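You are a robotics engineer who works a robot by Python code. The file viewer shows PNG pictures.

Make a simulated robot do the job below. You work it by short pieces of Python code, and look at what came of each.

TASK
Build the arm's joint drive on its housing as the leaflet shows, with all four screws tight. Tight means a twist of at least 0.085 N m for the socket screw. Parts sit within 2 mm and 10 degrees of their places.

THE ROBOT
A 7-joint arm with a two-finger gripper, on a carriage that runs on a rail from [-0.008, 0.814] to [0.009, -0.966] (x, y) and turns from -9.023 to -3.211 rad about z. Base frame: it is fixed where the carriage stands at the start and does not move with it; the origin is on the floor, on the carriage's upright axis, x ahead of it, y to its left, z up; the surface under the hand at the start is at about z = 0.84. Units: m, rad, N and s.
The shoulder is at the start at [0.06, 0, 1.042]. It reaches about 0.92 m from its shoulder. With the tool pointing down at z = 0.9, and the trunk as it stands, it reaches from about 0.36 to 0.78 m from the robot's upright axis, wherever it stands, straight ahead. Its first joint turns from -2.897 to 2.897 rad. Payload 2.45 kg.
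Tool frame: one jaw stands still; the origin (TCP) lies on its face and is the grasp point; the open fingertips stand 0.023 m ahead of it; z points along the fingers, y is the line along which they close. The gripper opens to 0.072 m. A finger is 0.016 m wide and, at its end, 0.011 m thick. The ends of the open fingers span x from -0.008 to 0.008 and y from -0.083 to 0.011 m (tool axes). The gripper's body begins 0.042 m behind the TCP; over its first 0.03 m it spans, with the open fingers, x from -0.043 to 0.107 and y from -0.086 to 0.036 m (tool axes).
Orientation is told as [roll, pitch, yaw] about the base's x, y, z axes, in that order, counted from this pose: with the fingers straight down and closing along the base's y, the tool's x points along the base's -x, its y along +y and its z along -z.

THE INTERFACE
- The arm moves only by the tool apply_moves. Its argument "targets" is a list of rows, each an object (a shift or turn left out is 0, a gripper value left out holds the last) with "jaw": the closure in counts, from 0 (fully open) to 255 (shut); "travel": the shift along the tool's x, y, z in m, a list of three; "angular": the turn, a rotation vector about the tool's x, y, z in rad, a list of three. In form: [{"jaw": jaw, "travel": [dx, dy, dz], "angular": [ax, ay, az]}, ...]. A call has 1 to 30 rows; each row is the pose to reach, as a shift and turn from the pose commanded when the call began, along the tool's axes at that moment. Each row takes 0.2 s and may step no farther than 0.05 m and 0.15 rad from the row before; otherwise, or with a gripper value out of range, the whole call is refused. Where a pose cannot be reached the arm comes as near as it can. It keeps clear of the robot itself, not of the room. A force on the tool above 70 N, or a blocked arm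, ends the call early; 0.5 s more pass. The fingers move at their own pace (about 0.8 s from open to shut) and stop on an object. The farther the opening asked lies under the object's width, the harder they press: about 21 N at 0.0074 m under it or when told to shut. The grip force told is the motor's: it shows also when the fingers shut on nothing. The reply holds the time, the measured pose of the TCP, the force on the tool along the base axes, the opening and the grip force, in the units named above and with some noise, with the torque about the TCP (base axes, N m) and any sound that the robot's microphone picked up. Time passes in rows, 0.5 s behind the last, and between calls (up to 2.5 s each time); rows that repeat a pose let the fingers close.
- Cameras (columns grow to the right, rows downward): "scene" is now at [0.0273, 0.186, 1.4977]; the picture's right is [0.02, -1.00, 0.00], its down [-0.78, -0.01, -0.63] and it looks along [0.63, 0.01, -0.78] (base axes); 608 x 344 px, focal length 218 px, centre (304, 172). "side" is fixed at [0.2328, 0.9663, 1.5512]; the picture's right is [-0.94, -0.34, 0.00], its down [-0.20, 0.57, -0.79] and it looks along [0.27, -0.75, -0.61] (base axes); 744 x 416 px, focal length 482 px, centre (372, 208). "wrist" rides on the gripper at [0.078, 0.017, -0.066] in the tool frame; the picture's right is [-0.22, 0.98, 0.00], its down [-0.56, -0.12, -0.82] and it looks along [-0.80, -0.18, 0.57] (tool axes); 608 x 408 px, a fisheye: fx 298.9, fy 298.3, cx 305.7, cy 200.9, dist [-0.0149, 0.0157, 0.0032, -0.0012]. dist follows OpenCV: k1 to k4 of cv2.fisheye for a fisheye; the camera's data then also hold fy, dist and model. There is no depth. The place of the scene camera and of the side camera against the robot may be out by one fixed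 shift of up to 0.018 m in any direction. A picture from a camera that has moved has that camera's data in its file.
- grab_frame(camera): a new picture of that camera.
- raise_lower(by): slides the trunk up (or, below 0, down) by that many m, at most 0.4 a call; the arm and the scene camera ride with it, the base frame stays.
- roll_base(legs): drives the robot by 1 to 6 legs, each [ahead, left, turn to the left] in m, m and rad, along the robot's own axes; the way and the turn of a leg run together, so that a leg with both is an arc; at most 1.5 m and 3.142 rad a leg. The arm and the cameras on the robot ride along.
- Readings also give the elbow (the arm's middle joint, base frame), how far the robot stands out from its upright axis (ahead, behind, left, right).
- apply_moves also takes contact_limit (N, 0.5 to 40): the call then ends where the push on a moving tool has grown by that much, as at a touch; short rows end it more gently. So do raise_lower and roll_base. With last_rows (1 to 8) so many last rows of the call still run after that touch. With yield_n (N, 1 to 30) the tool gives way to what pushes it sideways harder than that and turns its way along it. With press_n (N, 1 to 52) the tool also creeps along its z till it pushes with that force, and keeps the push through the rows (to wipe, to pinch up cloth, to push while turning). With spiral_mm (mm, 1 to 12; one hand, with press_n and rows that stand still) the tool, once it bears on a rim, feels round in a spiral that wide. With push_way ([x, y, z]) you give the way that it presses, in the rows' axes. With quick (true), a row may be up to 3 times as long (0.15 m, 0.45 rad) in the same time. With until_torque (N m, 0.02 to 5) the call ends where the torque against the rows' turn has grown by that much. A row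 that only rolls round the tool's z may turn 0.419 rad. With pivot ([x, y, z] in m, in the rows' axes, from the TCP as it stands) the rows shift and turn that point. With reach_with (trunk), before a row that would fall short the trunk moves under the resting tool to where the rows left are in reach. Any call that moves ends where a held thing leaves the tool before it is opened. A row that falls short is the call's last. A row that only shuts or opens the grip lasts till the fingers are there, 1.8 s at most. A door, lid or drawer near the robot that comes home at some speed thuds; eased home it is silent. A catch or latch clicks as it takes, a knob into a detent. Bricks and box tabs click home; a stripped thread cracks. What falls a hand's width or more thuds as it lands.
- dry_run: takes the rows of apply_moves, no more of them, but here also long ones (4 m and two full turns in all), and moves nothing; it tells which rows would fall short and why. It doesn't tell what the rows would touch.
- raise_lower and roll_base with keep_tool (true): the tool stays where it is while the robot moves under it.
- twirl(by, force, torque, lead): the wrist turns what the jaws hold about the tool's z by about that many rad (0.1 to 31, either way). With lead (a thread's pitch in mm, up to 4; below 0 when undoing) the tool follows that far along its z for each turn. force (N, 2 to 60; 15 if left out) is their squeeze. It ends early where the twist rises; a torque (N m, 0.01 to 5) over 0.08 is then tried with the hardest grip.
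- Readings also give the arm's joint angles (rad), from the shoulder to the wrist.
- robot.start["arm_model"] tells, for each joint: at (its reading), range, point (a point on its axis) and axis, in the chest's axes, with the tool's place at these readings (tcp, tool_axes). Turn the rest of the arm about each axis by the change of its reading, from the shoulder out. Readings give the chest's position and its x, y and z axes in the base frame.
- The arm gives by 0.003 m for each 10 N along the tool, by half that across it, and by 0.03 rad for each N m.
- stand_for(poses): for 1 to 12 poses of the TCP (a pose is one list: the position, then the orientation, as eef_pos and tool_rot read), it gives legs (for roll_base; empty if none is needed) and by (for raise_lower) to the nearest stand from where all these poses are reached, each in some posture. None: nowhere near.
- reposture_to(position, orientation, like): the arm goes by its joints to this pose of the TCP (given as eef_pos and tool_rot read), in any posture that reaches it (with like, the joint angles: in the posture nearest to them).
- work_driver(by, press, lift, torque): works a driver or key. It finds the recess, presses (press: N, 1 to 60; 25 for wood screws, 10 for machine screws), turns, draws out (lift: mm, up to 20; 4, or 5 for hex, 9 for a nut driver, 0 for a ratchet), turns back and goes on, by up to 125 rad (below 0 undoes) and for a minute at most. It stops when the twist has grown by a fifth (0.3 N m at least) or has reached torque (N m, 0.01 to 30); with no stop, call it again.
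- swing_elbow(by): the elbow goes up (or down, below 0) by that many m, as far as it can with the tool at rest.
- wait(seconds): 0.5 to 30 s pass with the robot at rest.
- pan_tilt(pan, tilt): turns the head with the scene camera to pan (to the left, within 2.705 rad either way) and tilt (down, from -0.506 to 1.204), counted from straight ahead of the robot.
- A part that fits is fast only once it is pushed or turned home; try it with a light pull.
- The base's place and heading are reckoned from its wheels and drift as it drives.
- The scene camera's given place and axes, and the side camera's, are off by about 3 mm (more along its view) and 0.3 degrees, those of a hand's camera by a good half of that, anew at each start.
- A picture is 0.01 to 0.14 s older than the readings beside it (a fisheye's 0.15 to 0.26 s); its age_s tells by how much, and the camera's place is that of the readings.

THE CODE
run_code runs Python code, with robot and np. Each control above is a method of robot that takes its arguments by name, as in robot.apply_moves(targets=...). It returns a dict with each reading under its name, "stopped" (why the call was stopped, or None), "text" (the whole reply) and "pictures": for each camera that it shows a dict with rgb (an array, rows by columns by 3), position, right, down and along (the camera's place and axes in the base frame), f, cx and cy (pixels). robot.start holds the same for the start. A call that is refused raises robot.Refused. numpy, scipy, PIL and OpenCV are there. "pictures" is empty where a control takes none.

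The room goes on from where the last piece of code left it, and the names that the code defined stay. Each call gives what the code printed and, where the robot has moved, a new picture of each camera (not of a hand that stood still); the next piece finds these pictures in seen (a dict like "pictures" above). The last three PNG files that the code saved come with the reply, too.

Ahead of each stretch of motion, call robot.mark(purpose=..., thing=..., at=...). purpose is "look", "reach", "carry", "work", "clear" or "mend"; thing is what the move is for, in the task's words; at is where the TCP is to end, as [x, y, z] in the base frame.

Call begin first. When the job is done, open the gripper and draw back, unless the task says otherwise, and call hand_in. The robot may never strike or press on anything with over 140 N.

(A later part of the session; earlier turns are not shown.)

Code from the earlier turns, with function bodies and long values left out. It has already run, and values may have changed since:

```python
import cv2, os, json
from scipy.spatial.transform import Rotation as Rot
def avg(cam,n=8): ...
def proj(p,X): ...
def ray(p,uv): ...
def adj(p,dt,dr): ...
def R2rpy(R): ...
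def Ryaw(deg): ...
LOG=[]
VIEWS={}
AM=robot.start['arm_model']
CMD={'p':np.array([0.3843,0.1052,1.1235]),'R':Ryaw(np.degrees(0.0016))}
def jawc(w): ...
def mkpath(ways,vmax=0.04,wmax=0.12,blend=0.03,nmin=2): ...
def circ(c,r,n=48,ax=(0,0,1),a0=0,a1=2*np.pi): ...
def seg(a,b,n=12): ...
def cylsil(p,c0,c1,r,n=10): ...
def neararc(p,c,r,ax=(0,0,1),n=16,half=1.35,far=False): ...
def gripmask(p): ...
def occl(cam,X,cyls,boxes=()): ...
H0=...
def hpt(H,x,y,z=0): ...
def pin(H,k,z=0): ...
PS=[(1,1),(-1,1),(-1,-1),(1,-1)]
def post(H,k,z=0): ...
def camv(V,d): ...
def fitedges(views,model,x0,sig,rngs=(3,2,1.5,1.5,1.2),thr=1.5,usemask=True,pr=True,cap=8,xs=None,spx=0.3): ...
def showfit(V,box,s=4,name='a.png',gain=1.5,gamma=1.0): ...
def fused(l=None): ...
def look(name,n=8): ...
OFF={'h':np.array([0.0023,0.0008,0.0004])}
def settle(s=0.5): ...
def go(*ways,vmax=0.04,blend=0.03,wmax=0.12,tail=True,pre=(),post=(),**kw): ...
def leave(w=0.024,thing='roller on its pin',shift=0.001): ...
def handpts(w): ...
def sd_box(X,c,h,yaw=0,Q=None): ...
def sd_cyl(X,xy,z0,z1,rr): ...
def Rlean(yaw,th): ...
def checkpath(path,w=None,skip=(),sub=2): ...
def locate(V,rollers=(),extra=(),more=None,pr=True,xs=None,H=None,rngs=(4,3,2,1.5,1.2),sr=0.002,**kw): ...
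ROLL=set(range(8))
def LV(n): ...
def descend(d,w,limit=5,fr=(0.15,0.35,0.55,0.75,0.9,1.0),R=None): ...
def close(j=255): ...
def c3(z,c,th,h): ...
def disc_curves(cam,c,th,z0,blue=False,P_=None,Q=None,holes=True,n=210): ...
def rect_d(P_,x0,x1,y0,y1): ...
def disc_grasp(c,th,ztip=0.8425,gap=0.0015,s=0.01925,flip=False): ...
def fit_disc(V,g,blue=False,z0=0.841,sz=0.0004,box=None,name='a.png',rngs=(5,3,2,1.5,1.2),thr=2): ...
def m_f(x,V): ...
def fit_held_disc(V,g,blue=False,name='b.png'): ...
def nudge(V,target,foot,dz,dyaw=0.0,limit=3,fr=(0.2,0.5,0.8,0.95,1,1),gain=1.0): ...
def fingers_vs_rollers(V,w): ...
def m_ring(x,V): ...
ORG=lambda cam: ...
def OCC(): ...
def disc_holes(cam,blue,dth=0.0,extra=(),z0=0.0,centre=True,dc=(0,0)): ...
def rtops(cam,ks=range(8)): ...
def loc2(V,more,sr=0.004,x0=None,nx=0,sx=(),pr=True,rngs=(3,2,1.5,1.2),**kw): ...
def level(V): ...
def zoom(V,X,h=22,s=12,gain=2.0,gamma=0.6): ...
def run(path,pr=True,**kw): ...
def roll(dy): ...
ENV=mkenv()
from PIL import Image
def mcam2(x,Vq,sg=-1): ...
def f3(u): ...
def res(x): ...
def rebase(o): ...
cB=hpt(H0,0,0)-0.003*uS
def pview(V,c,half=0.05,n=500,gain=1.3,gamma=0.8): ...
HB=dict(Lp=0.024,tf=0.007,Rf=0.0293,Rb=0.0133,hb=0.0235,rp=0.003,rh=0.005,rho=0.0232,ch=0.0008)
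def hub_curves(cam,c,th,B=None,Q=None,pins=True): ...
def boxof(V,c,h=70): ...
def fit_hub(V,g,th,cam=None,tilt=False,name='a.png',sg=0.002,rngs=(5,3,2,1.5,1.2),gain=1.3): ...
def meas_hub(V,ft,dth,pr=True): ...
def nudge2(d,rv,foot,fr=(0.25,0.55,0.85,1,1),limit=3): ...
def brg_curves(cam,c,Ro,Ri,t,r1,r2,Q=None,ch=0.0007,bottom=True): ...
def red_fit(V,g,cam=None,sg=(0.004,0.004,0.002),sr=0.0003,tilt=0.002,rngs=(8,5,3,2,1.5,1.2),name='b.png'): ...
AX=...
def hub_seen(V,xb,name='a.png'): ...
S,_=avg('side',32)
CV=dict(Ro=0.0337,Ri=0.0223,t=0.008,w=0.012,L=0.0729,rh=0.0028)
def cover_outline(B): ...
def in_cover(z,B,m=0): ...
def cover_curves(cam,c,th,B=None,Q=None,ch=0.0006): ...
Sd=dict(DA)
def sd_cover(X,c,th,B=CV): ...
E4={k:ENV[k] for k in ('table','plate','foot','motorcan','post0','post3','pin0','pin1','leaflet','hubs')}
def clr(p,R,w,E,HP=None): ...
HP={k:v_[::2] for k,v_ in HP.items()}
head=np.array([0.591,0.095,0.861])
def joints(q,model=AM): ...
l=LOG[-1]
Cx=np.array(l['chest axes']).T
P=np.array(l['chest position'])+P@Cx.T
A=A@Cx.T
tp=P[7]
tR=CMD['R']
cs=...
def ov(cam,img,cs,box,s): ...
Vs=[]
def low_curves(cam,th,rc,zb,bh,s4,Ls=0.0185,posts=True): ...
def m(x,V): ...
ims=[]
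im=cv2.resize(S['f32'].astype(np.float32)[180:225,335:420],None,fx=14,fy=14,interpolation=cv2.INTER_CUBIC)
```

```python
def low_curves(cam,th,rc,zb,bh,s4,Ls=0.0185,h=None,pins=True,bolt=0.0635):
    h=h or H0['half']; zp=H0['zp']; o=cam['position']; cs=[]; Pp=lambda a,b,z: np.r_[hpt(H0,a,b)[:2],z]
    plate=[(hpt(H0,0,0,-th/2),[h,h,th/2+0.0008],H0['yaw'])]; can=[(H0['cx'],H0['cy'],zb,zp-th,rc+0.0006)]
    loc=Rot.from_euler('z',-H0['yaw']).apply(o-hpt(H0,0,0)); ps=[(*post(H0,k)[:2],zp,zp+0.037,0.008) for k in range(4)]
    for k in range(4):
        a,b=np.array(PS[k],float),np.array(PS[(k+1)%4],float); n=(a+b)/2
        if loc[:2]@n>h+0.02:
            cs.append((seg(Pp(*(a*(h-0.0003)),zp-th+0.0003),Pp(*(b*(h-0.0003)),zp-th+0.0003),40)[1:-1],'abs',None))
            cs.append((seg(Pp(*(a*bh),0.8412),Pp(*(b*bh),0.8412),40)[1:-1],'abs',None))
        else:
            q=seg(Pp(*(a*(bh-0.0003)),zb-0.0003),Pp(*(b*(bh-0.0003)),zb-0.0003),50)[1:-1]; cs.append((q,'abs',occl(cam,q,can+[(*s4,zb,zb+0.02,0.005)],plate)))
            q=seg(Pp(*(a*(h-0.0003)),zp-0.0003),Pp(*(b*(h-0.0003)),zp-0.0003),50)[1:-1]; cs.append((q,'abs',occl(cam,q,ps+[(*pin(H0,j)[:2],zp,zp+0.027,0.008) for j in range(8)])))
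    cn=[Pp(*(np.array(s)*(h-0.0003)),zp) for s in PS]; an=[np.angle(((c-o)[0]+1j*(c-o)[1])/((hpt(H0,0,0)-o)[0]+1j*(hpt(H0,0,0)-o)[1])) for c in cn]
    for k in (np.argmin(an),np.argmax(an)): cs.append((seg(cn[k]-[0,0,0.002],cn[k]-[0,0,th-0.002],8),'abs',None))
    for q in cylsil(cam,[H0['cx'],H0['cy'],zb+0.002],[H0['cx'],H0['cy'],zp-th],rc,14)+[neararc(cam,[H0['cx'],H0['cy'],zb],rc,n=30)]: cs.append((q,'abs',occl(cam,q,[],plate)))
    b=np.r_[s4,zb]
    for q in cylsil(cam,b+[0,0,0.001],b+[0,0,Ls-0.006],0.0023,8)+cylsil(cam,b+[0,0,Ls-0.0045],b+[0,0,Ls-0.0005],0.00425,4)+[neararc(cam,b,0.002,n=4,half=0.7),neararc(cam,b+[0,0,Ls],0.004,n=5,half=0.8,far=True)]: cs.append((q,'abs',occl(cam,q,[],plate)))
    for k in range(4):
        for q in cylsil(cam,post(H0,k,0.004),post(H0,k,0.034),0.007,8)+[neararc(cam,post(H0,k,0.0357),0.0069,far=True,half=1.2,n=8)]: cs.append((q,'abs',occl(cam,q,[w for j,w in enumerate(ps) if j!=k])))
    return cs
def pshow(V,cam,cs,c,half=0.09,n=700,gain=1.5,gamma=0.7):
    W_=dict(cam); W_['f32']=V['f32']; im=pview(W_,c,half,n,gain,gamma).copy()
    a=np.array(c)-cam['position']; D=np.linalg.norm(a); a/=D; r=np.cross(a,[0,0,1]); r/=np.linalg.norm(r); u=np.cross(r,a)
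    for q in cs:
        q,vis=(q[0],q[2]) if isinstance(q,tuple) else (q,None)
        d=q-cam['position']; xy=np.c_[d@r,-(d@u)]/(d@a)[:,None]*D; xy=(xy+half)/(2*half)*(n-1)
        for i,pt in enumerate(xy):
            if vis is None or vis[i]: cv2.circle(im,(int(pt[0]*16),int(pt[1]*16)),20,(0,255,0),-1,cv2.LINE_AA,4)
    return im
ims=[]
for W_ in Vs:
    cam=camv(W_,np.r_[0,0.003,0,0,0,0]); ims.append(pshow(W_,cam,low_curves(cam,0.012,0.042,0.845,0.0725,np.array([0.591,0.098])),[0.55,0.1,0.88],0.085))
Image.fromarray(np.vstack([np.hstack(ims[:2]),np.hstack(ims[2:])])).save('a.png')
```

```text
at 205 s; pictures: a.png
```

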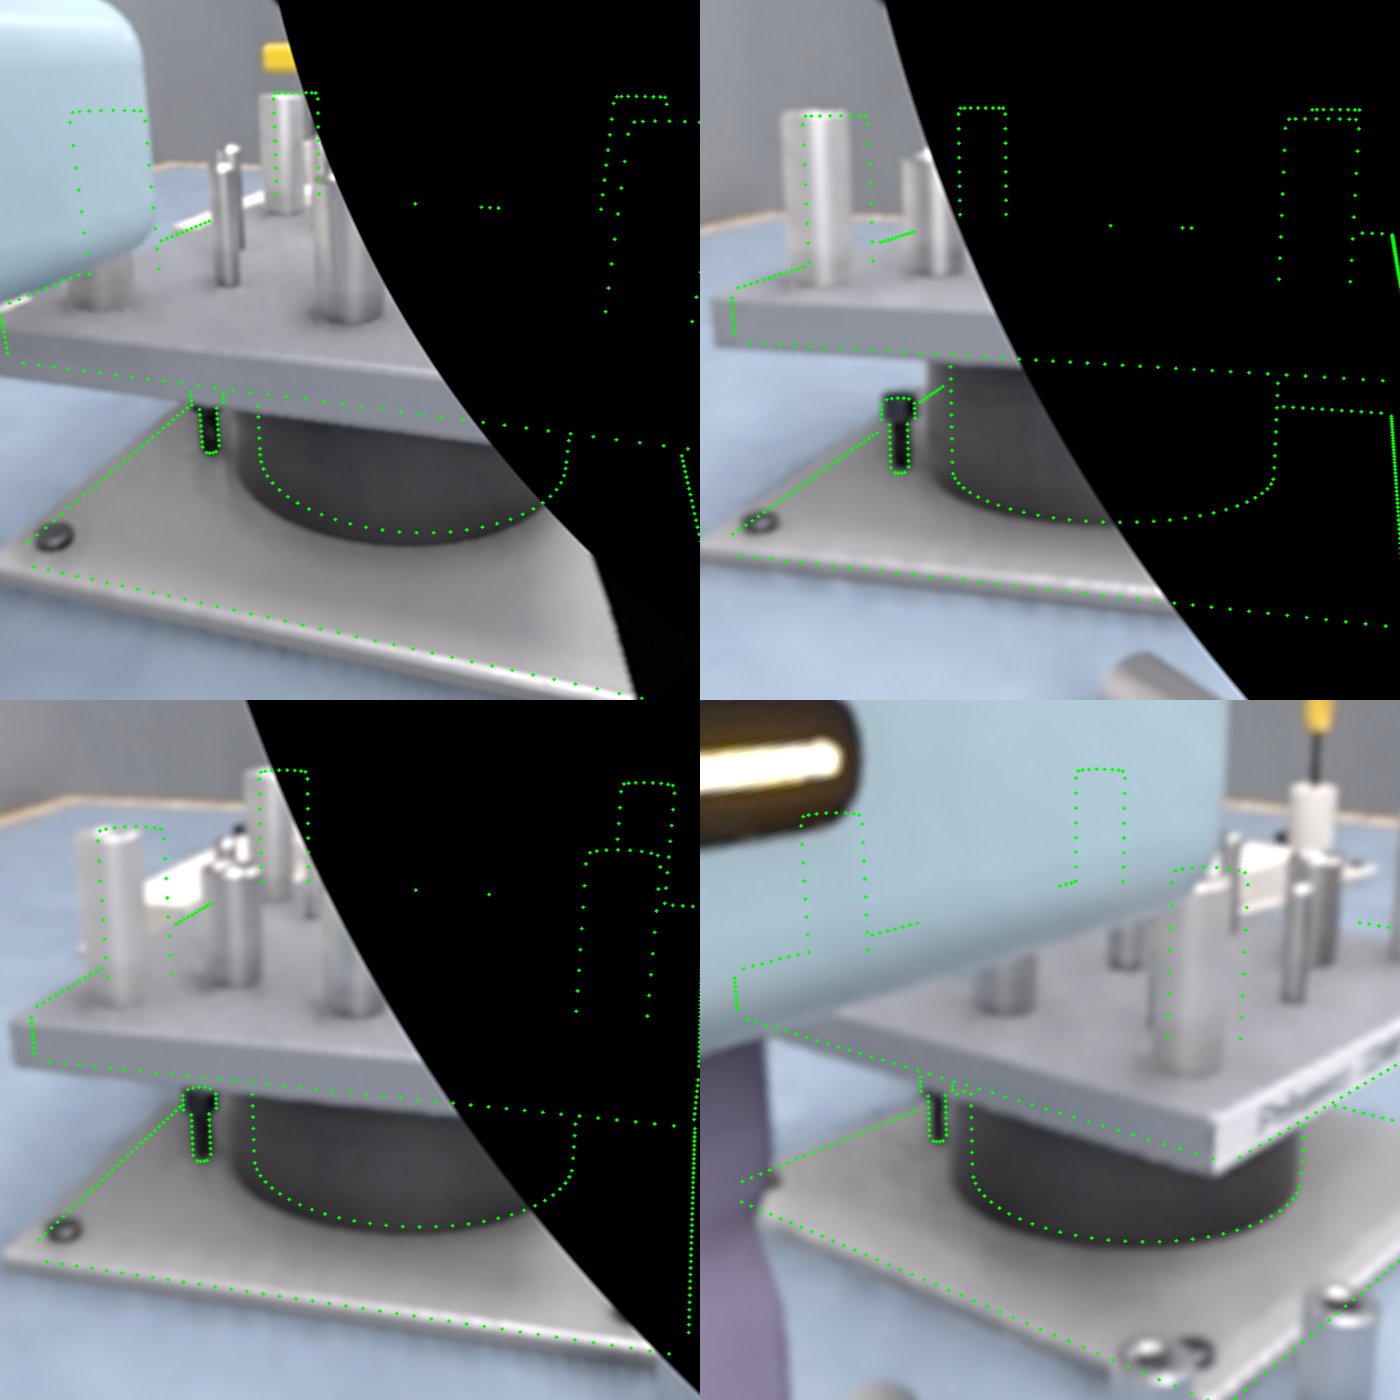

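```python
for W_ in Vs: W_['gm']=(gripmask(dict(rgb=W_['rgb']))>0).astype(np.uint8); W_['gm'][:6]=1; W_['gm'][:,:6]=1
Sd['id']=4
def m(x,V):
    cam=camv(V,x[7+6*V['id']:13+6*V['id']]) if V['id']<4 else adj({k:V[k] for k in ('f','cx','cy','position','right','down','along')},x[31:34],np.zeros(3)); cs=low_curves(cam,x[0],x[1],x[2],x[3],x[4:6],x[6])
    if V['id']==4: cs=[(c[0],c[1],np.zeros(len(c[0]),bool)) if (c[0][:,2].min()>0.8995 and c[0][:,2].max()<0.901) else c for c in cs]
    return cam,cs
x0=[0.013,0.044,0.845,0.0735,0.5865,0.096,0.019]+[-0.004,0.002,0,0,0,0]*4+[0,0.002,0]
x4=fitedges(Vs+[Sd],m,x0,[0.002,0.002,0.001,0.002,0.003,0.005,0.001]+([0.002]*3+[0.004]*3)*4+[0.003]*3,rngs=(3,2,2,1.5,1.2),thr=1.2,cap=8)
ims=[]
for W_ in Vs[:3]+[Sd]:
    cam,cs=m(x4,W_); ims.append(pshow(W_,cam,cs,[0.565,0.1,0.875],0.06))
Image.fromarray(np.vstack([np.hstack(ims[:2]),np.hstack(ims[2:])])).save('a.png')
```

```text
fit [ 14.7   44.52 843.92  73.89 587.02  95.38  19.49  -3.19   1.83   0.74   0.35   3.95  -4.84  -4.47   2.48  -0.26   5.25  -2.79  -0.87  -4.92   2.49   0.8
   4.6   -1.53  -0.52  -2.77   2.75   1.11  -2.69   6.55  -0.15   0.19   2.3   -2.23] 
 sd [0.07 0.09 0.11 0.11 0.12 0.21 0.16 0.5  0.24 0.2  1.08 1.5  1.93 0.6  0.31 0.4  1.52 1.13 2.12 0.57 0.35 0.41 1.49 1.08 1.67 0.34 0.34 0.36 0.93 0.89 1.06
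 0.37 1.09 0.87] n 881 med px 0.16
at 205 s; pictures: a.png
```

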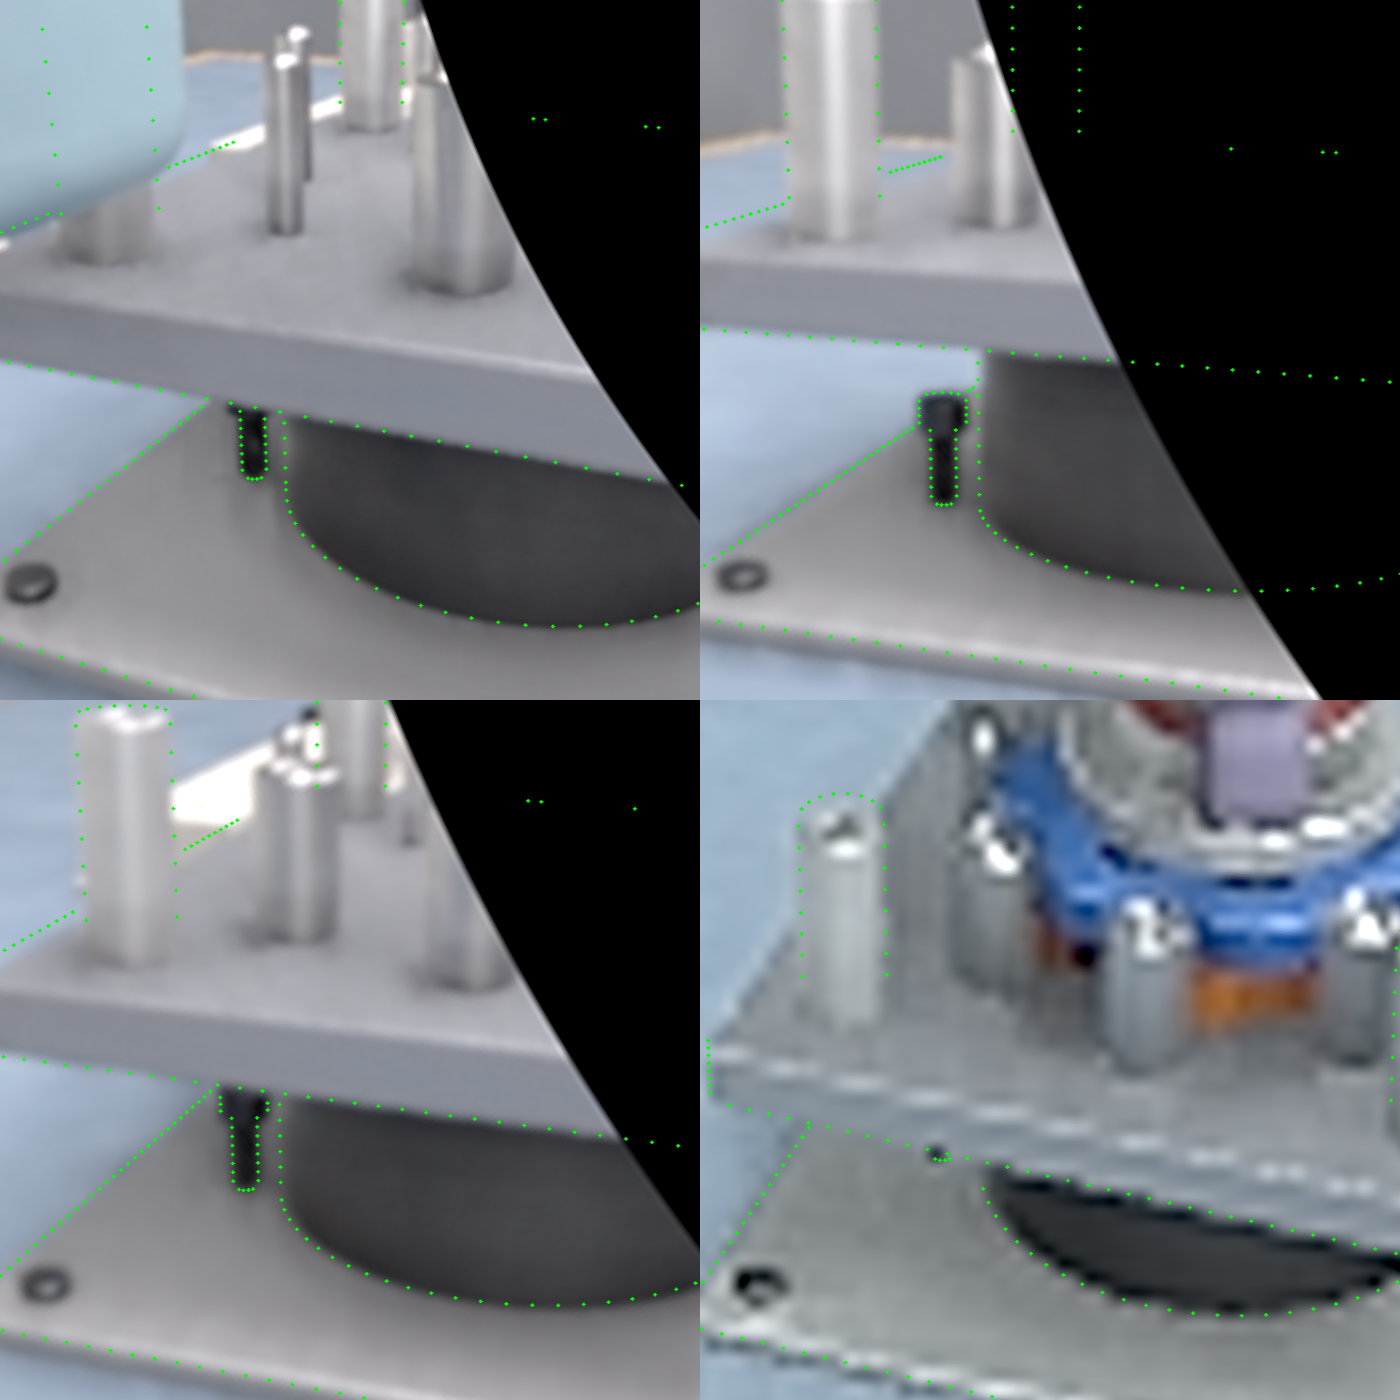

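```python
S4=dict(xy=x4[4:6].copy(),zb=x4[2],th=x4[0],rc=x4[1],bh=x4[3],Ls=x4[6])
ENV['brg']=lambda X: sd_cyl(X-OFF['h'],hpt(H0,0,0),0.93,0.946,0.022)
r=leave(0.052,'bearing on the hub',0.003)
Rc=Ryaw(16.7-45); cc=np.array([0.559,0.535,0.841]); ftc=np.array([0.0004,-0.0358,0.0248])
pg=cc-Rc@ftc; print(pg); p0=CMD['p'].copy(); pm=np.r_[pg[0],pg[1]-0.2,0.95]
ways=[(p0+[0,0,0.04],None,jawc(0.052)),(p0+[0.015,0.10,0.045],Ryaw(4),0),(pm,Rc,0)]
path=mkpath(ways,vmax=0.04,blend=0.02,wmax=0.12); print(len(path)); c=checkpath(path,skip=('table','brg'))
if c>4:
    robot.mark(purpose='reach',thing='cover',at=list(pg))
    r=go(*ways,blend=0.02)
    r=roll(0.2)
    print(CMD['p'],LOG[-1]['eef_pos'])
    V=look('k0',16)
    def fit_cover(V,g,th,cam=None,free=False,tilt=0.002,sg=(0.003,0.003,0.001),rngs=(6,4,3,2,1.5,1.2),name='a.png',box=(60,0,460,260),s=3):
        W_=dict(cam or V); W_['gm']=gripmask(dict(rgb=V['rgb'])); ks=['Ro','Ri','t','w','rh']; q=0.0005 if free else 0.00002
        def m(x,W_):
            B=dict(CV); B.update(zip(ks,x[6:])); return cover_curves(W_,x[:3],x[3],B,Q=Rot.from_rotvec([x[4],x[5],0]).as_matrix())
        x=fitedges([W_],m,[*g,th,0,0]+[CV[k] for k in ks],list(sg)+[0.02,tilt,tilt]+[q]*5,rngs=rngs,thr=1.2,cap=8)
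        showfit(W_,box,s=s,name=name,gain=1.1); return x
    xc=fit_cover(V,cc,np.radians(16.7))
```

```text
t 206.0 pos [0.5297, 0.0991, 0.9617] rot [-0.002, 0.008, 0.389] F [-0.6, 0.5, 0.5] T [0.02, 0.0, 0.01] w 0.0523 0.1 STOP: 
[0.5763 0.5663 0.8658]
11
path clearance (9.1, 'fix', 'hubs', 0, array([0.53 , 0.1  , 0.974]))
t 208.9 pos [0.5764, 0.3674, 0.9488] rot [-0.002, 0.002, -0.49] F [0.1, 0.0, -0.6] T [0.0, -0.03, 0.01] w 0.0716 0.1 STOP: 
t 210.7 pos [0.5746, 0.5625, 0.9495] rot [-0.001, 0.003, -0.487] F [-0.1, 0.0, 0.2] T [0.0, -0.02, -0.01] w 0.0716 0.0 STOP: 
moved [-0.0018  0.1962  0.    ] [-0.0014, 0.1125, 0.004] [1.0, 0.0025, 0.0]
[0.5745 0.5626 0.95  ] [0.5746, 0.5625, 0.9495]
k0 cmd [0.5745 0.5626 0.95  ] fused [0.5745 0.5626 0.95  ] [-0.0016  0.0023 -0.4885]
fit [561.14 536.72 840.83 287.44   0.44   0.96  32.19  22.17   8.02  11.03   3.01] 
 sd [0.04 0.06 0.12 0.7  1.22 1.18 0.02 0.02 0.02 0.02 0.02] n 196 med px 0.25
at 211 s; pictures: scene, wrist, side, a.png
```

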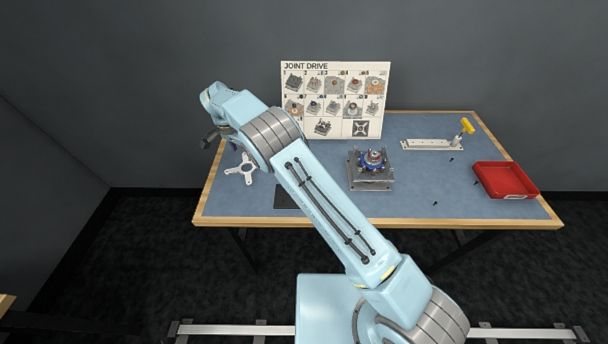

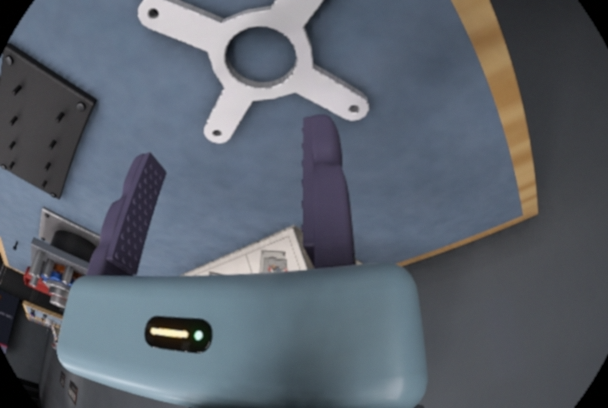

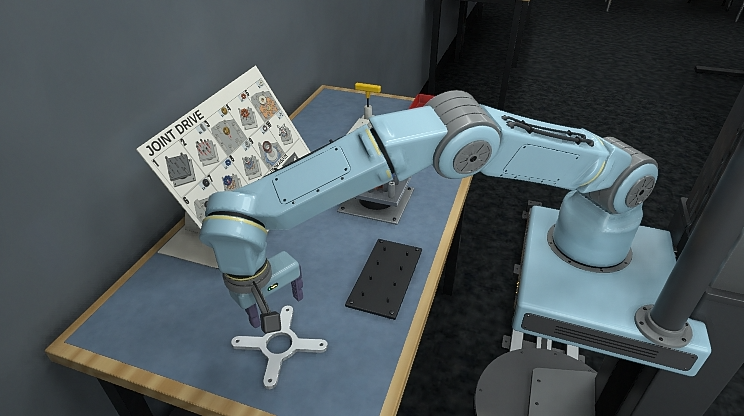

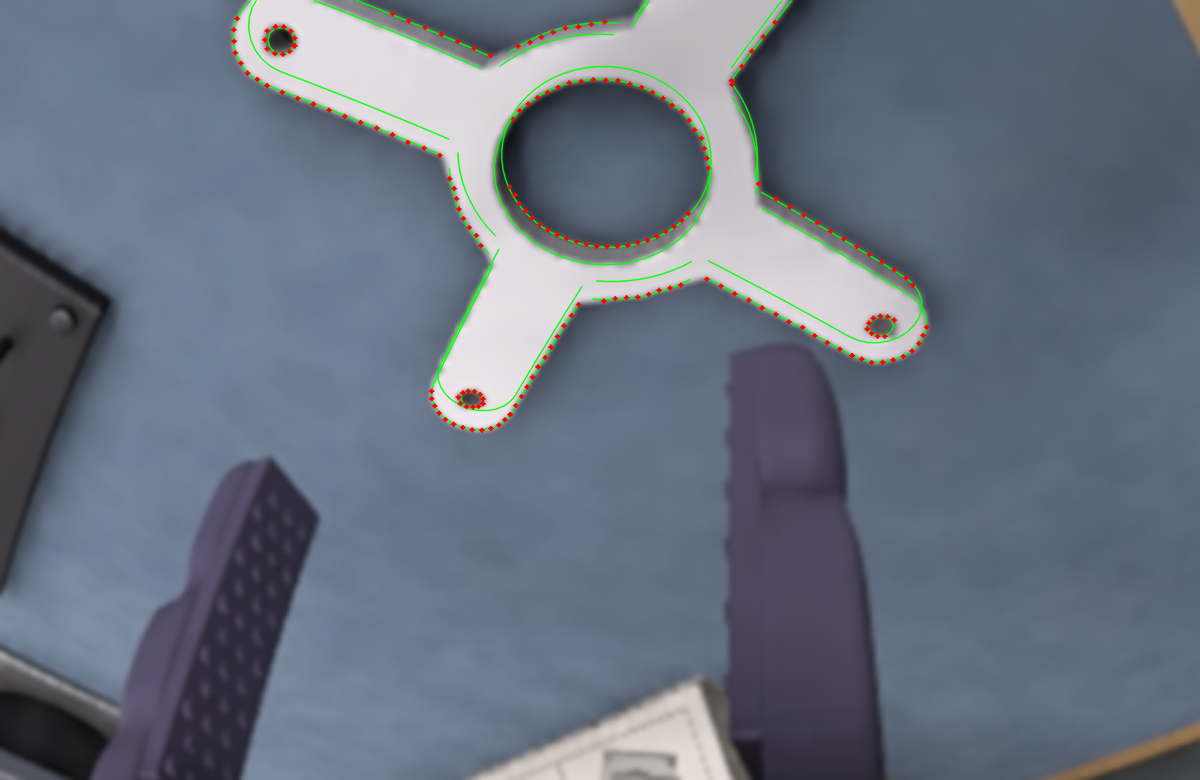

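```python
SIDE={}
def side_snap(n,k=16):
    S,_=avg('side',k); SIDE[n]=dict(f32=S['f32'],rgb=S['rgb'],rd=LOG[-1],cmd=(CMD['p'].copy(),CMD['R'].copy()),fp=fused())
side_snap('k0'); SIDE['g4']=dict(f32=Sd['f32'],rgb=Sd['rgb'],rd=l)
cc=xc[:3].copy(); Rc=Ryaw(np.degrees(xc[3])-45-0.2); pg=cc-Rc@ftc
robot.mark(purpose='reach',thing='cover',at=list(pg))
r=go((pg+[0,0,0.04],Rc,0),(pg+[0,0,0.018],Rc,0),vmax=0.03,blend=0.015,tail=False)
r=descend(pg-CMD['p'],0.072,limit=4,fr=(0.25,0.5,0.72,0.88,1.0)); settle()
V=look('k1',16); xc=fit_cover(V,cc,xc[3],free=True); tp,tR=V['fp']; print(tR.T@(xc[:3]-tp),np.degrees(xc[3]-R2rpy(tR)[2]))
side_snap('k1')
```

```text
t 211.8 pos [0.5788, 0.5673, 0.8824] rot [0.0, 0.003, -0.494] F [0.1, -0.6, -0.2] T [-0.01, 0.04, 0.0] w 0.0716 0.1 STOP: 
t 213.3 pos [0.578, 0.5672, 0.8631] rot [0.0, 0.003, -0.494] F [-0.2, 0.1, 0.3] T [-0.01, 0.02, -0.01] w 0.0716 0.0 STOP: 
t 213.8 pos [0.5779, 0.5673, 0.8631] rot [0.0, 0.003, -0.494] F [0.0, -0.4, 0.5] T [-0.03, 0.02, -0.02] w 0.0716 0.2 STOP: 
   | mean force: [-0.24, 0.18, 0.08]
k1 cmd [0.5787 0.5679 0.8656] fused [0.5784 0.5679 0.865 ] [-0.0005  0.0016 -0.4963]
fit [561.71 537.15 840.68 287.63  -0.81  -1.22  31.87  22.18   8.62  10.97   3.17] 
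 sd [0.03 0.05 0.07 0.38 0.74 0.46 0.05 0.04 0.07 0.03 0.04] n 212 med px 0.16
[-0.     -0.035   0.0243] 44.91855387833888
at 214 s; pictures: scene, wrist, side, a.png
```

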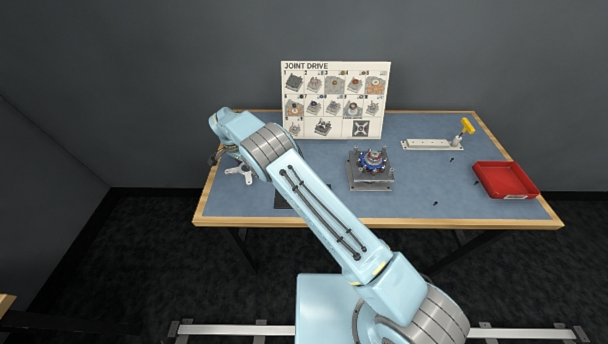

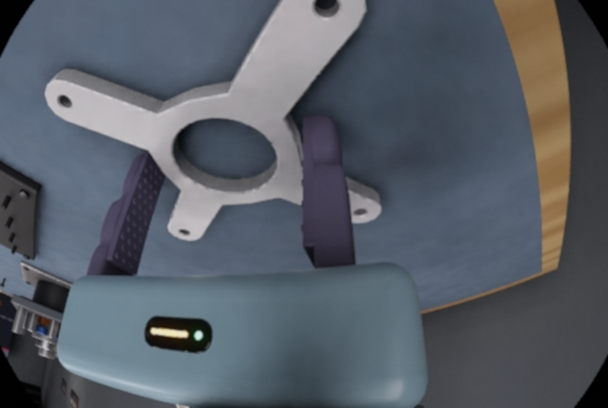

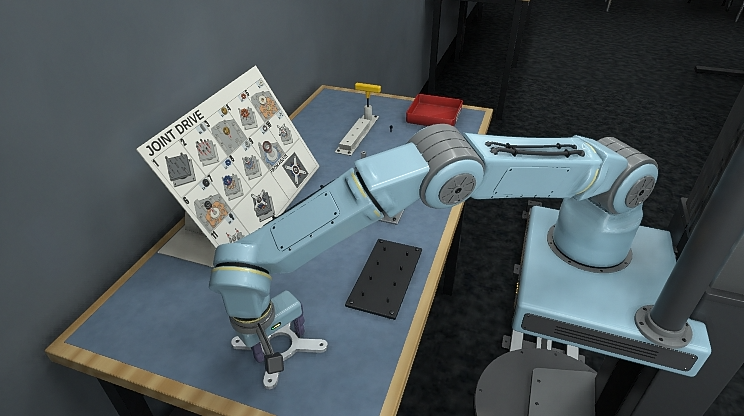

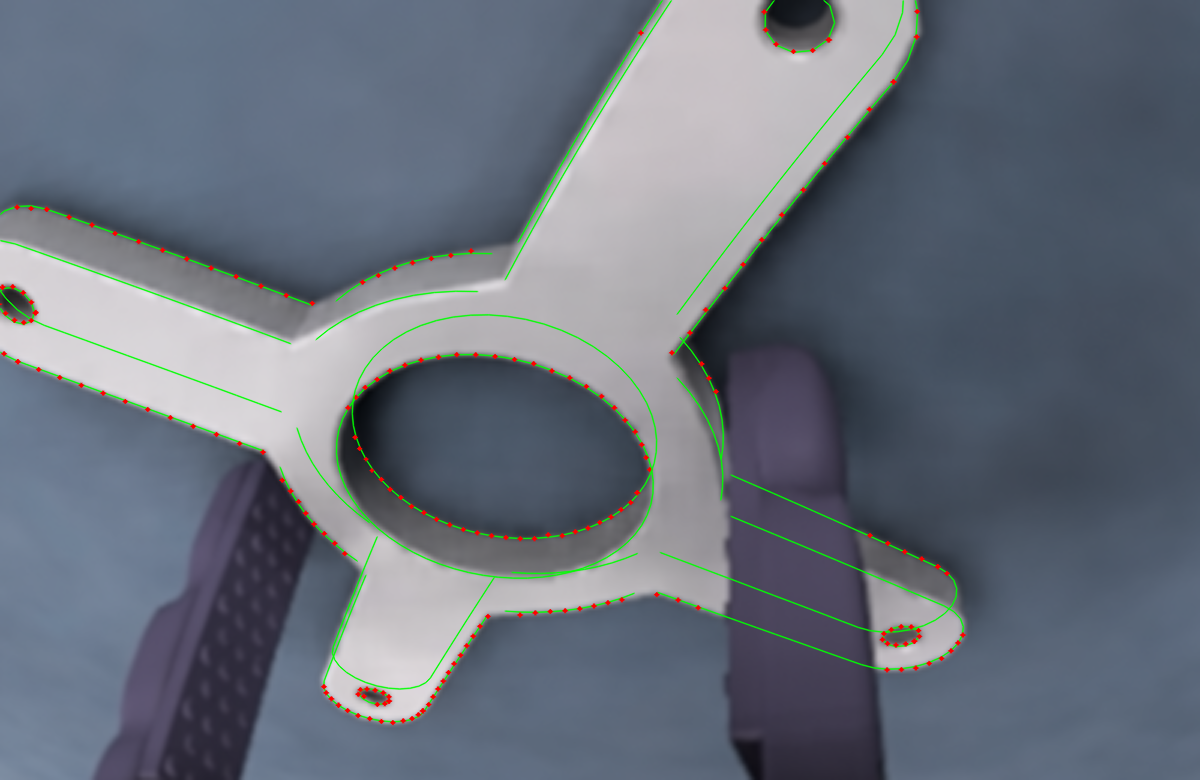

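```python
CV.update(Ro=0.0319,Ri=0.0222,t=0.0084,w=0.011,rh=0.00315)
p=CMD['p']+CMD['R']@np.array([0,-0.0026,0.0])
r=run([(p,CMD['R'],jawc(0.068)),(p,CMD['R'],255),(p,CMD['R'],255),(p,CMD['R'],255)])
V=look('k2',16); xc=fit_cover(V,xc[:3],xc[3],name='b.png'); tp,tR=V['fp']; ftC=tR.T@(xc[:3]-tp); dthC=xc[3]-R2rpy(tR)[2]; print(ftC,np.degrees(dthC))
if 0.061<LOG[-1]['width']<0.066:
    Rp=Ryaw(np.degrees(H0['yaw']+np.pi/4-dthC)); print(R2rpy(Rp))
    ph=hpt(H0,0,0,0.052)+[0.001,0.001,0]-Rp@ftC; p0=CMD['p'].copy()
    ways=[(p0+[0,0,0.05],None),(np.r_[p0[:2]*0.6+ph[:2]*0.4,ph[2]+0.025],Ryaw(-12)),(ph+[0,0.006,0.026],Rp),(ph,Rp)]
    path=mkpath(ways,vmax=0.04,blend=0.012,wmax=0.12); print(len(path)); c=checkpath(path,w=0.064,skip=('table',))
    for st in path[-5:]: print(np.round(st[0]+st[1]@ftC-hpt(H0,0,0),4))
    if c>3:
        robot.mark(purpose='carry',thing='cover',at=list(ph-[0,0,0.016]))
        r=go(*ways,blend=0.012); settle(); V=look('k3',24)
```

```text
t 214.8 pos [0.5763, 0.5672, 0.8626] rot [0.0, 0.001, -0.493] F [-0.3, -0.5, 0.6] T [0.02, -0.04, 0.01] w 0.0636 20.9 STOP: 
   | mean force: [-0.13, -0.56, 0.41]
k2 cmd [0.5774 0.5656 0.8656] fused [0.5769 0.5664 0.8655] [ 0.0014  0.0008 -0.4954]
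fit [561.89 537.97 841.34 288.19   0.5   -2.36  31.9   22.17   8.42  11.01   3.15] 
 sd [0.03 0.04 0.05 0.39 0.72 0.46 0.02 0.02 0.02 0.02 0.02] n 207 med px 0.19
[-0.0003 -0.0322  0.0241] 44.89392886817668
[0.     0.     0.0109]
16
path clearance (11.7, 'mov', 'brg', 15, array([0.539, 0.112, 0.977]))
[0.0066 0.1002 0.0777]
[0.0043 0.0622 0.0778]
[0.002  0.0242 0.0779]
[0.001  0.0043 0.0663]
[0.001 0.001 0.052]
t 218.9 pos [0.5426, 0.1113, 0.9746] rot [0.003, 0.001, 0.017] F [0.0, -0.4, -1.2] T [0.05, 0.0, 0.04] w 0.0636 20.6 STOP: 
t 219.4 pos [0.5428, 0.1113, 0.9746] rot [0.003, 0.001, 0.017] F [1.0, -0.5, -1.6] T [0.05, -0.01, 0.0] w 0.0636 20.5 STOP: 
   | mean force: [0.06, -0.09, -1.59]
k3 cmd [0.5391 0.1122 0.9766] fused [0.5406 0.1121 0.9769] [ 0.0032 -0.0001  0.016 ]
at 219 s; pictures: scene, wrist, side, b.png
```

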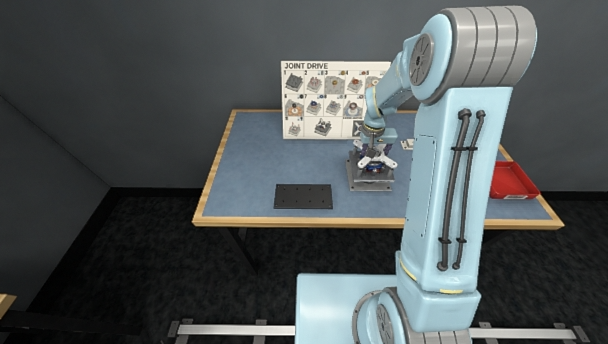

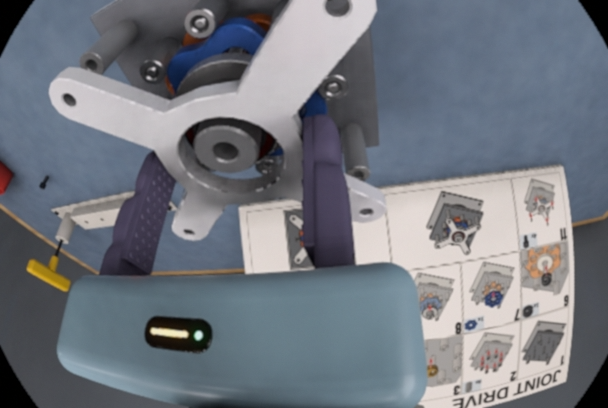

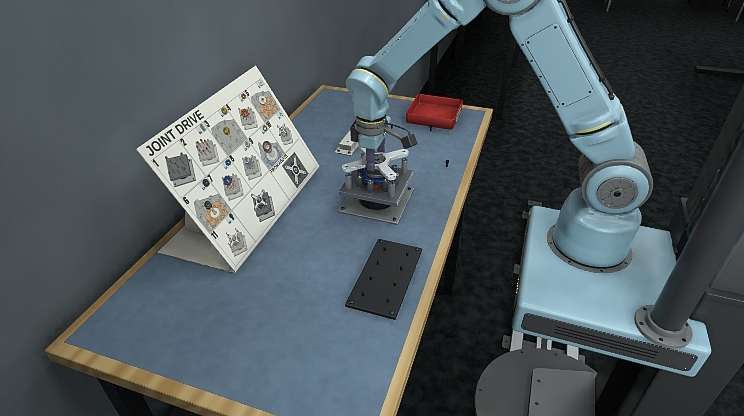

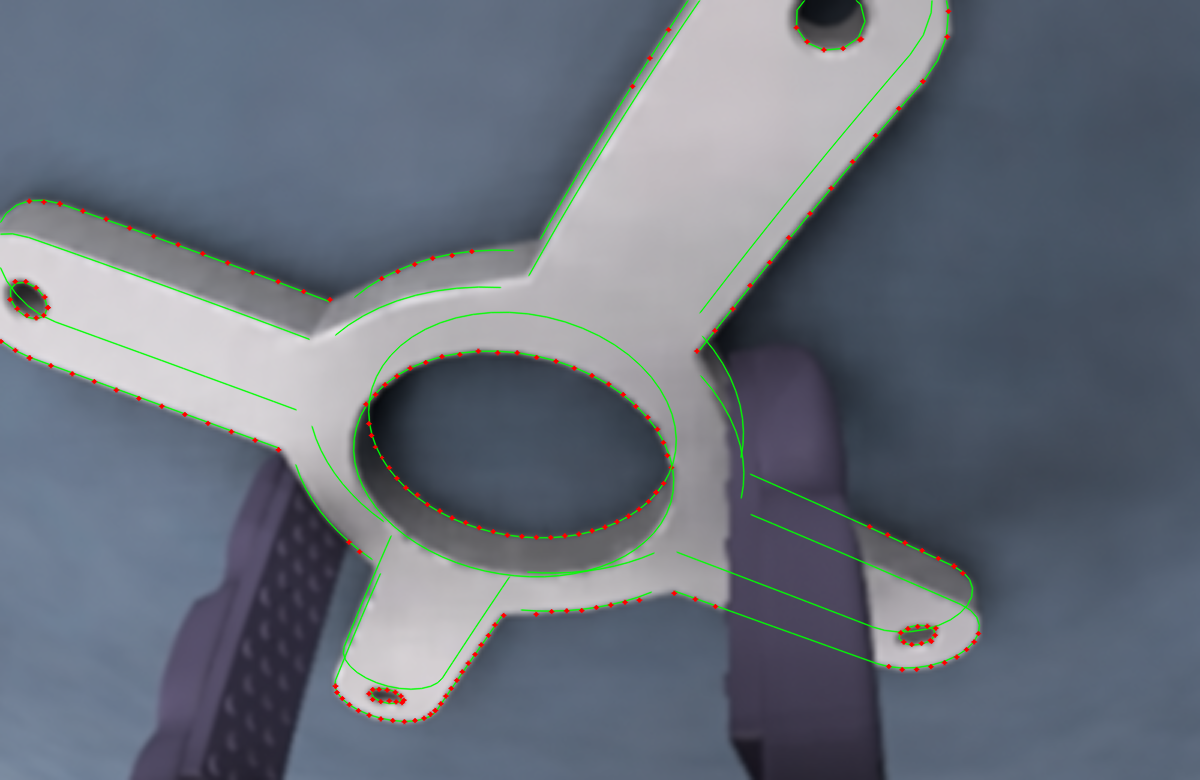

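```python
def cover_mask(cam,c,th,grow=0.0012):
    uu,vv=np.meshgrid(np.arange(608),np.arange(408)); d=ray(cam,np.c_[uu.ravel(),vv.ravel()]); d=d[1] if isinstance(d,tuple) else d; m=np.zeros(len(d),bool)
    for z in np.linspace(0,CV['t'],5):
        s=(c[2]+z-cam['position'][2])/np.minimum(d[:,2],-1e-6); X=cam['position']+d*s[:,None]
        m|=in_cover(((X[:,0]-c[0])+1j*(X[:,1]-c[1]))*np.exp(-1j*th),CV,grow)
    return m.reshape(408,608).astype(np.uint8)
ASM=[(*cB[:2],0.915,0.926,0.041),(*AX[:2],0.92,0.935,0.031),(*AX[:2],0.92,0.947,0.023),(*AX[:2],0.92,0.959,0.015)]
def hubtop(cam,dx=np.zeros(3)):
    c=hpt(H0,0,0,0.057)+dx
    return [(neararc(cam,c-[0,0,0.0004],HB['Rb']-0.00025,far=True,half=1.6,n=30),'abs',None),(circ(c-[0,0,0.0005],HB['rh'],20),'abs',None)]
def meas_cover(V,xs=None,rngs=(6,4,3,2,1.5,1.2)):
    tp,tR=V['fp']; xc=fit_cover(V,tp+tR@ftC,R2rpy(tR)[2]+dthC,name='b.png',tilt=0.005,rngs=(3,2,1.5,1.2))
    ft=tR.T@(xc[:3]-tp); dth=xc[3]-R2rpy(tR)[2]; Qt=tR.T@Rot.from_rotvec([xc[4],xc[5],0]).as_matrix()
    V['gm']=gripmask(dict(rgb=V['rgb']))|cover_mask(V,xc[:3],xc[3])
    locate(V,rollers=ROLL,xs=xs,rngs=rngs,extra=ASM); showfit(V,(40,0,420,260),s=4,name='a.png'); print('cmd-vis',CMD['p']-V['tool'][0])
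    tp,tR=V['tool']; print('ft',ft,'cover-axis',tp+tR@ft-hpt(H0,0,0),'angle',np.degrees(R2rpy(tR)[2]+dth-H0['yaw'])-45,'normal',tR@Qt[:,2])
    W_=dict(V['loc']); W_['gm']=V['gm']
    x=fitedges([W_],lambda x,W_:hubtop(W_,x),[0,0,0],[0.001,0.001,0.0004],rngs=(3,2,1.5,1.2),thr=0.8,cap=5); showfit(W_,(160,90,300,210),s=7,name='c.png',gain=1.8)
    return ft,dth,x
ft,dth,hx=meas_cover(V,xs=np.r_[0,0,-0.001,0,0,0])
```

```text
fit [541.45  80.19 952.7  799.73   4.11  -1.17  31.9   22.18   8.42  11.02   3.15] 
 sd [0.04 0.03 0.05 0.46 0.82 0.59 0.02 0.02 0.02 0.02 0.02] n 188 med px 0.22
fit [-0.38 -0.41 -0.98  1.96  1.01  1.15] 
 sd [0.18 0.17 0.12 1.   1.26 0.66] n 109 med px 0.2
tool in housing frame [0.5402 0.1119 0.9758] [0.0052 0.0009 0.0172]
cmd-vis [-0.0012  0.0003  0.0008]
ft [-0.0003 -0.032   0.0241] cover-axis [0.0023 0.001  0.0511] angle 0.3713480158787874 normal [-0.0002 -0.0061  1.    ]
fit [-0.25 -0.46  0.2 ] 
 sd [0.25 0.16 0.25] n 41 med px 0.2
at 219 s; pictures: b.png, a.png, c.png
```

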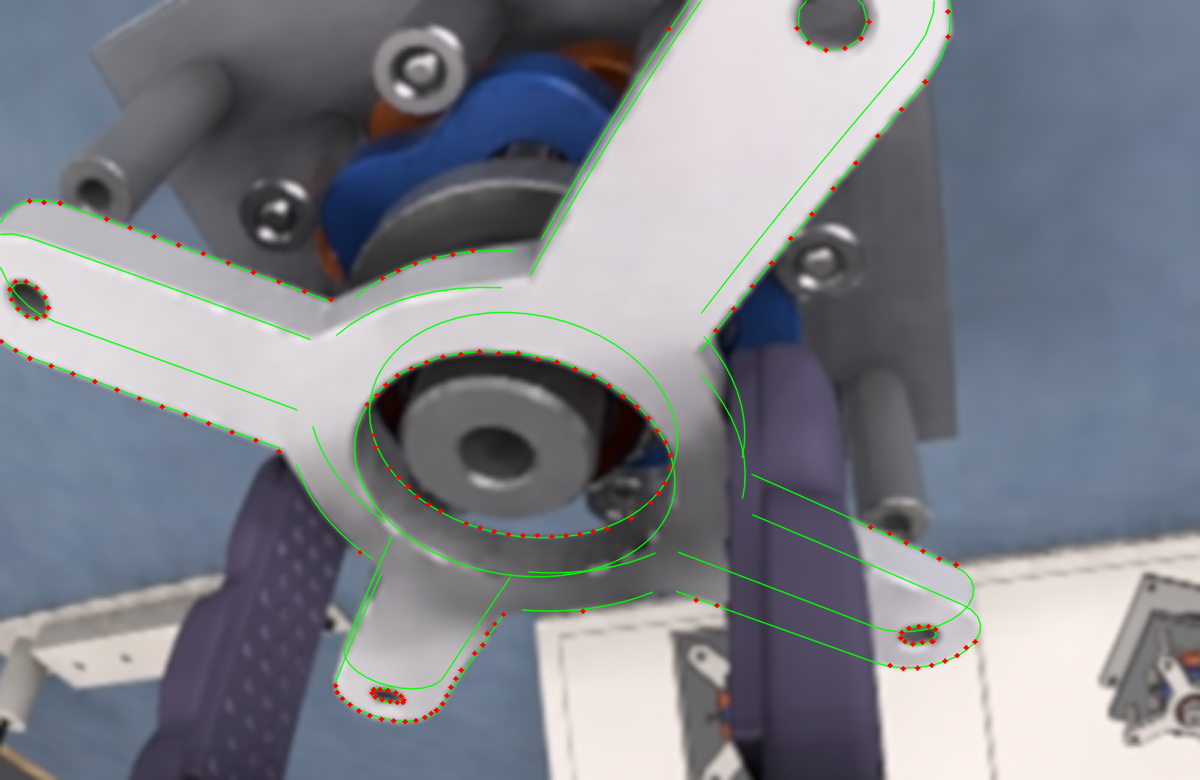

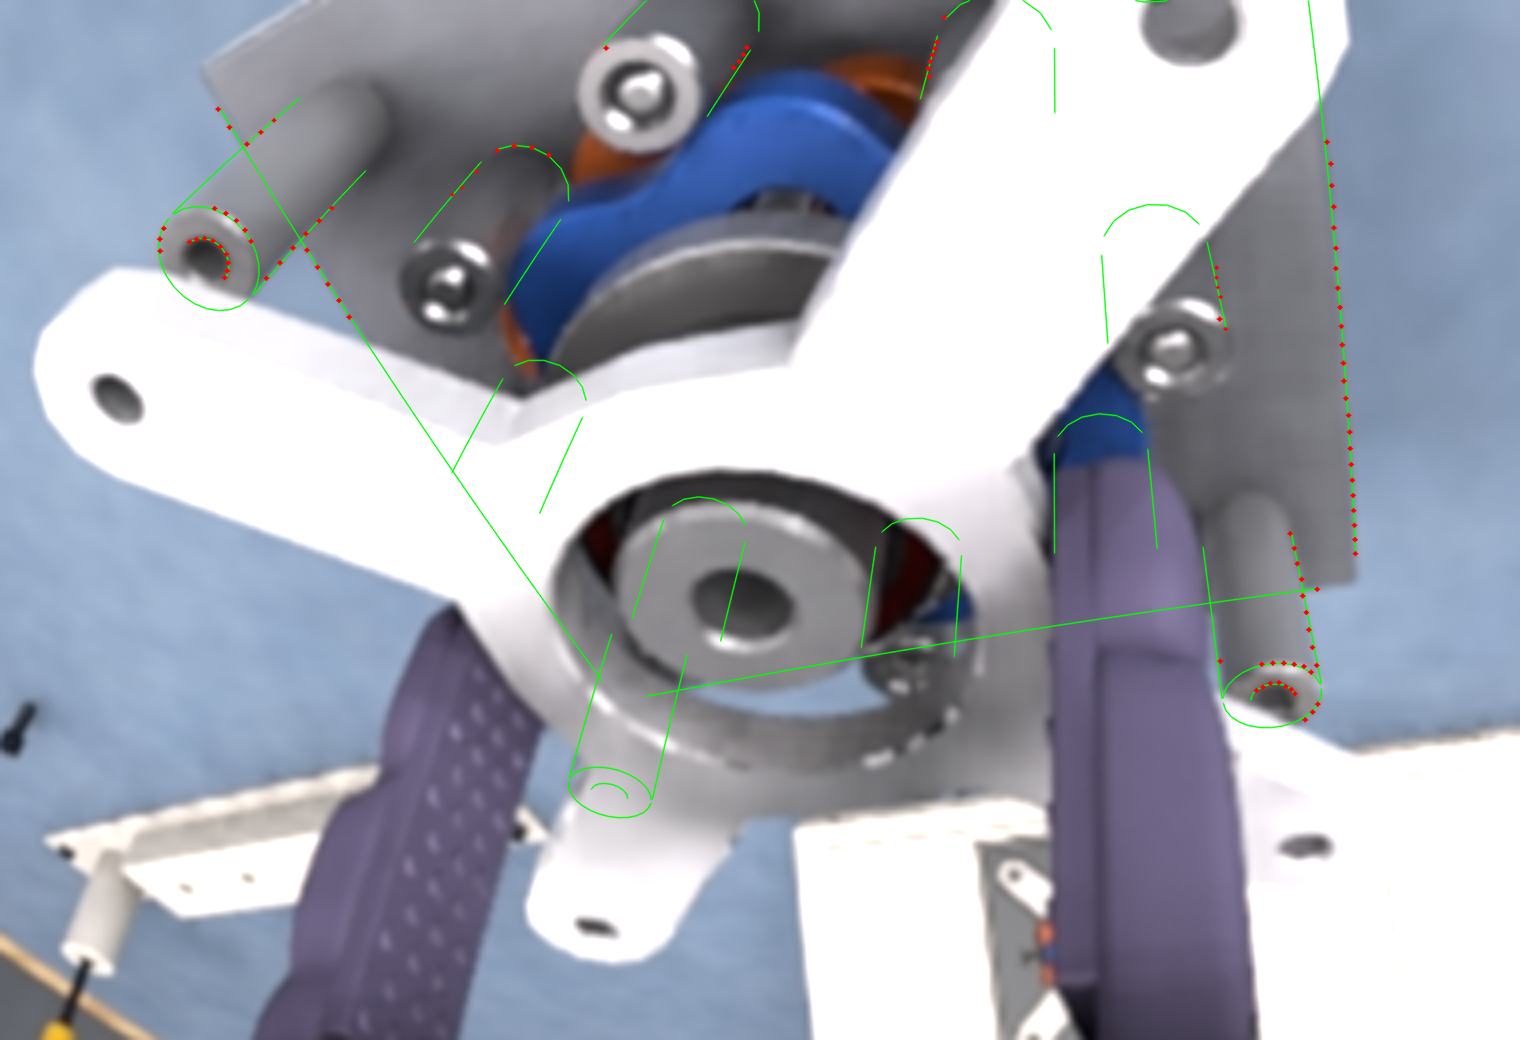

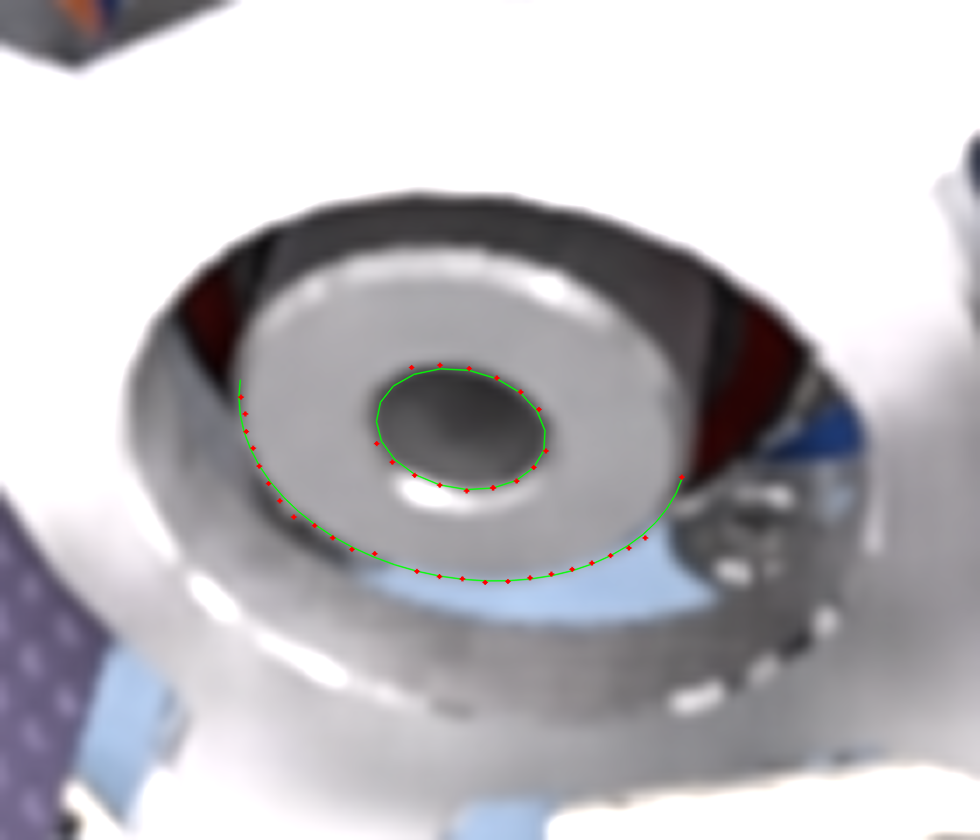

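```python
ftC=np.array([-0.0003,-0.0321,0.0241])
r=nudge2([-0.0025,-0.0015,-0.0037],[-0.005,0,-0.0065],ftC); settle()
V=look('k4',24); ft,dth,hx=meas_cover(V,xs=np.r_[-0.0004,-0.0004,-0.001,0.001,0.001,0.001],rngs=(4,3,2,1.5,1.2))
```

```text
t 220.5 pos [0.5398, 0.1101, 0.9711] rot [-0.004, -0.001, 0.016] F [0.2, -0.3, -2.1] T [0.04, 0.0, -0.01] w 0.0636 20.9 STOP: 
t 221.0 pos [0.5398, 0.1101, 0.9712] rot [-0.004, 0.001, 0.016] F [0.1, 0.3, -1.1] T [0.03, 0.01, 0.0] w 0.0636 21.2 STOP: 
   | mean force: [0.08, 0.04, -1.5]
k4 cmd [0.5368 0.1108 0.9728] fused [0.5378 0.1103 0.973 ] [-0.0043  0.0013  0.0152]
fit [538.56  78.16 949.1  798.63  -3.8   -0.65  31.9   22.18   8.41  11.02   3.15] 
 sd [0.05 0.04 0.05 0.46 0.79 0.56 0.02 0.02 0.02 0.02 0.02] n 189 med px 0.24
fit [ 1.07  0.09 -0.28 -0.61  2.98 -1.76] 
 sd [0.19 0.19 0.14 1.08 1.4  0.77] n 112 med px 0.25
tool in housing frame [0.5386 0.1102 0.9725] [-0.0049  0.0043  0.0135]
cmd-vis [-0.0019  0.0006  0.0003]
ft [-0.0003 -0.0321  0.0241] cover-axis [ 0.0006 -0.0009  0.0481] angle 0.14136673694338953 normal [0.0023 0.0044 1.    ]
fit [-0.26 -0.02  0.56] 
 sd [0.25 0.16 0.24] n 27 med px 0.23
at 221 s; pictures: scene, wrist, side, b.png, a.png, c.png
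```

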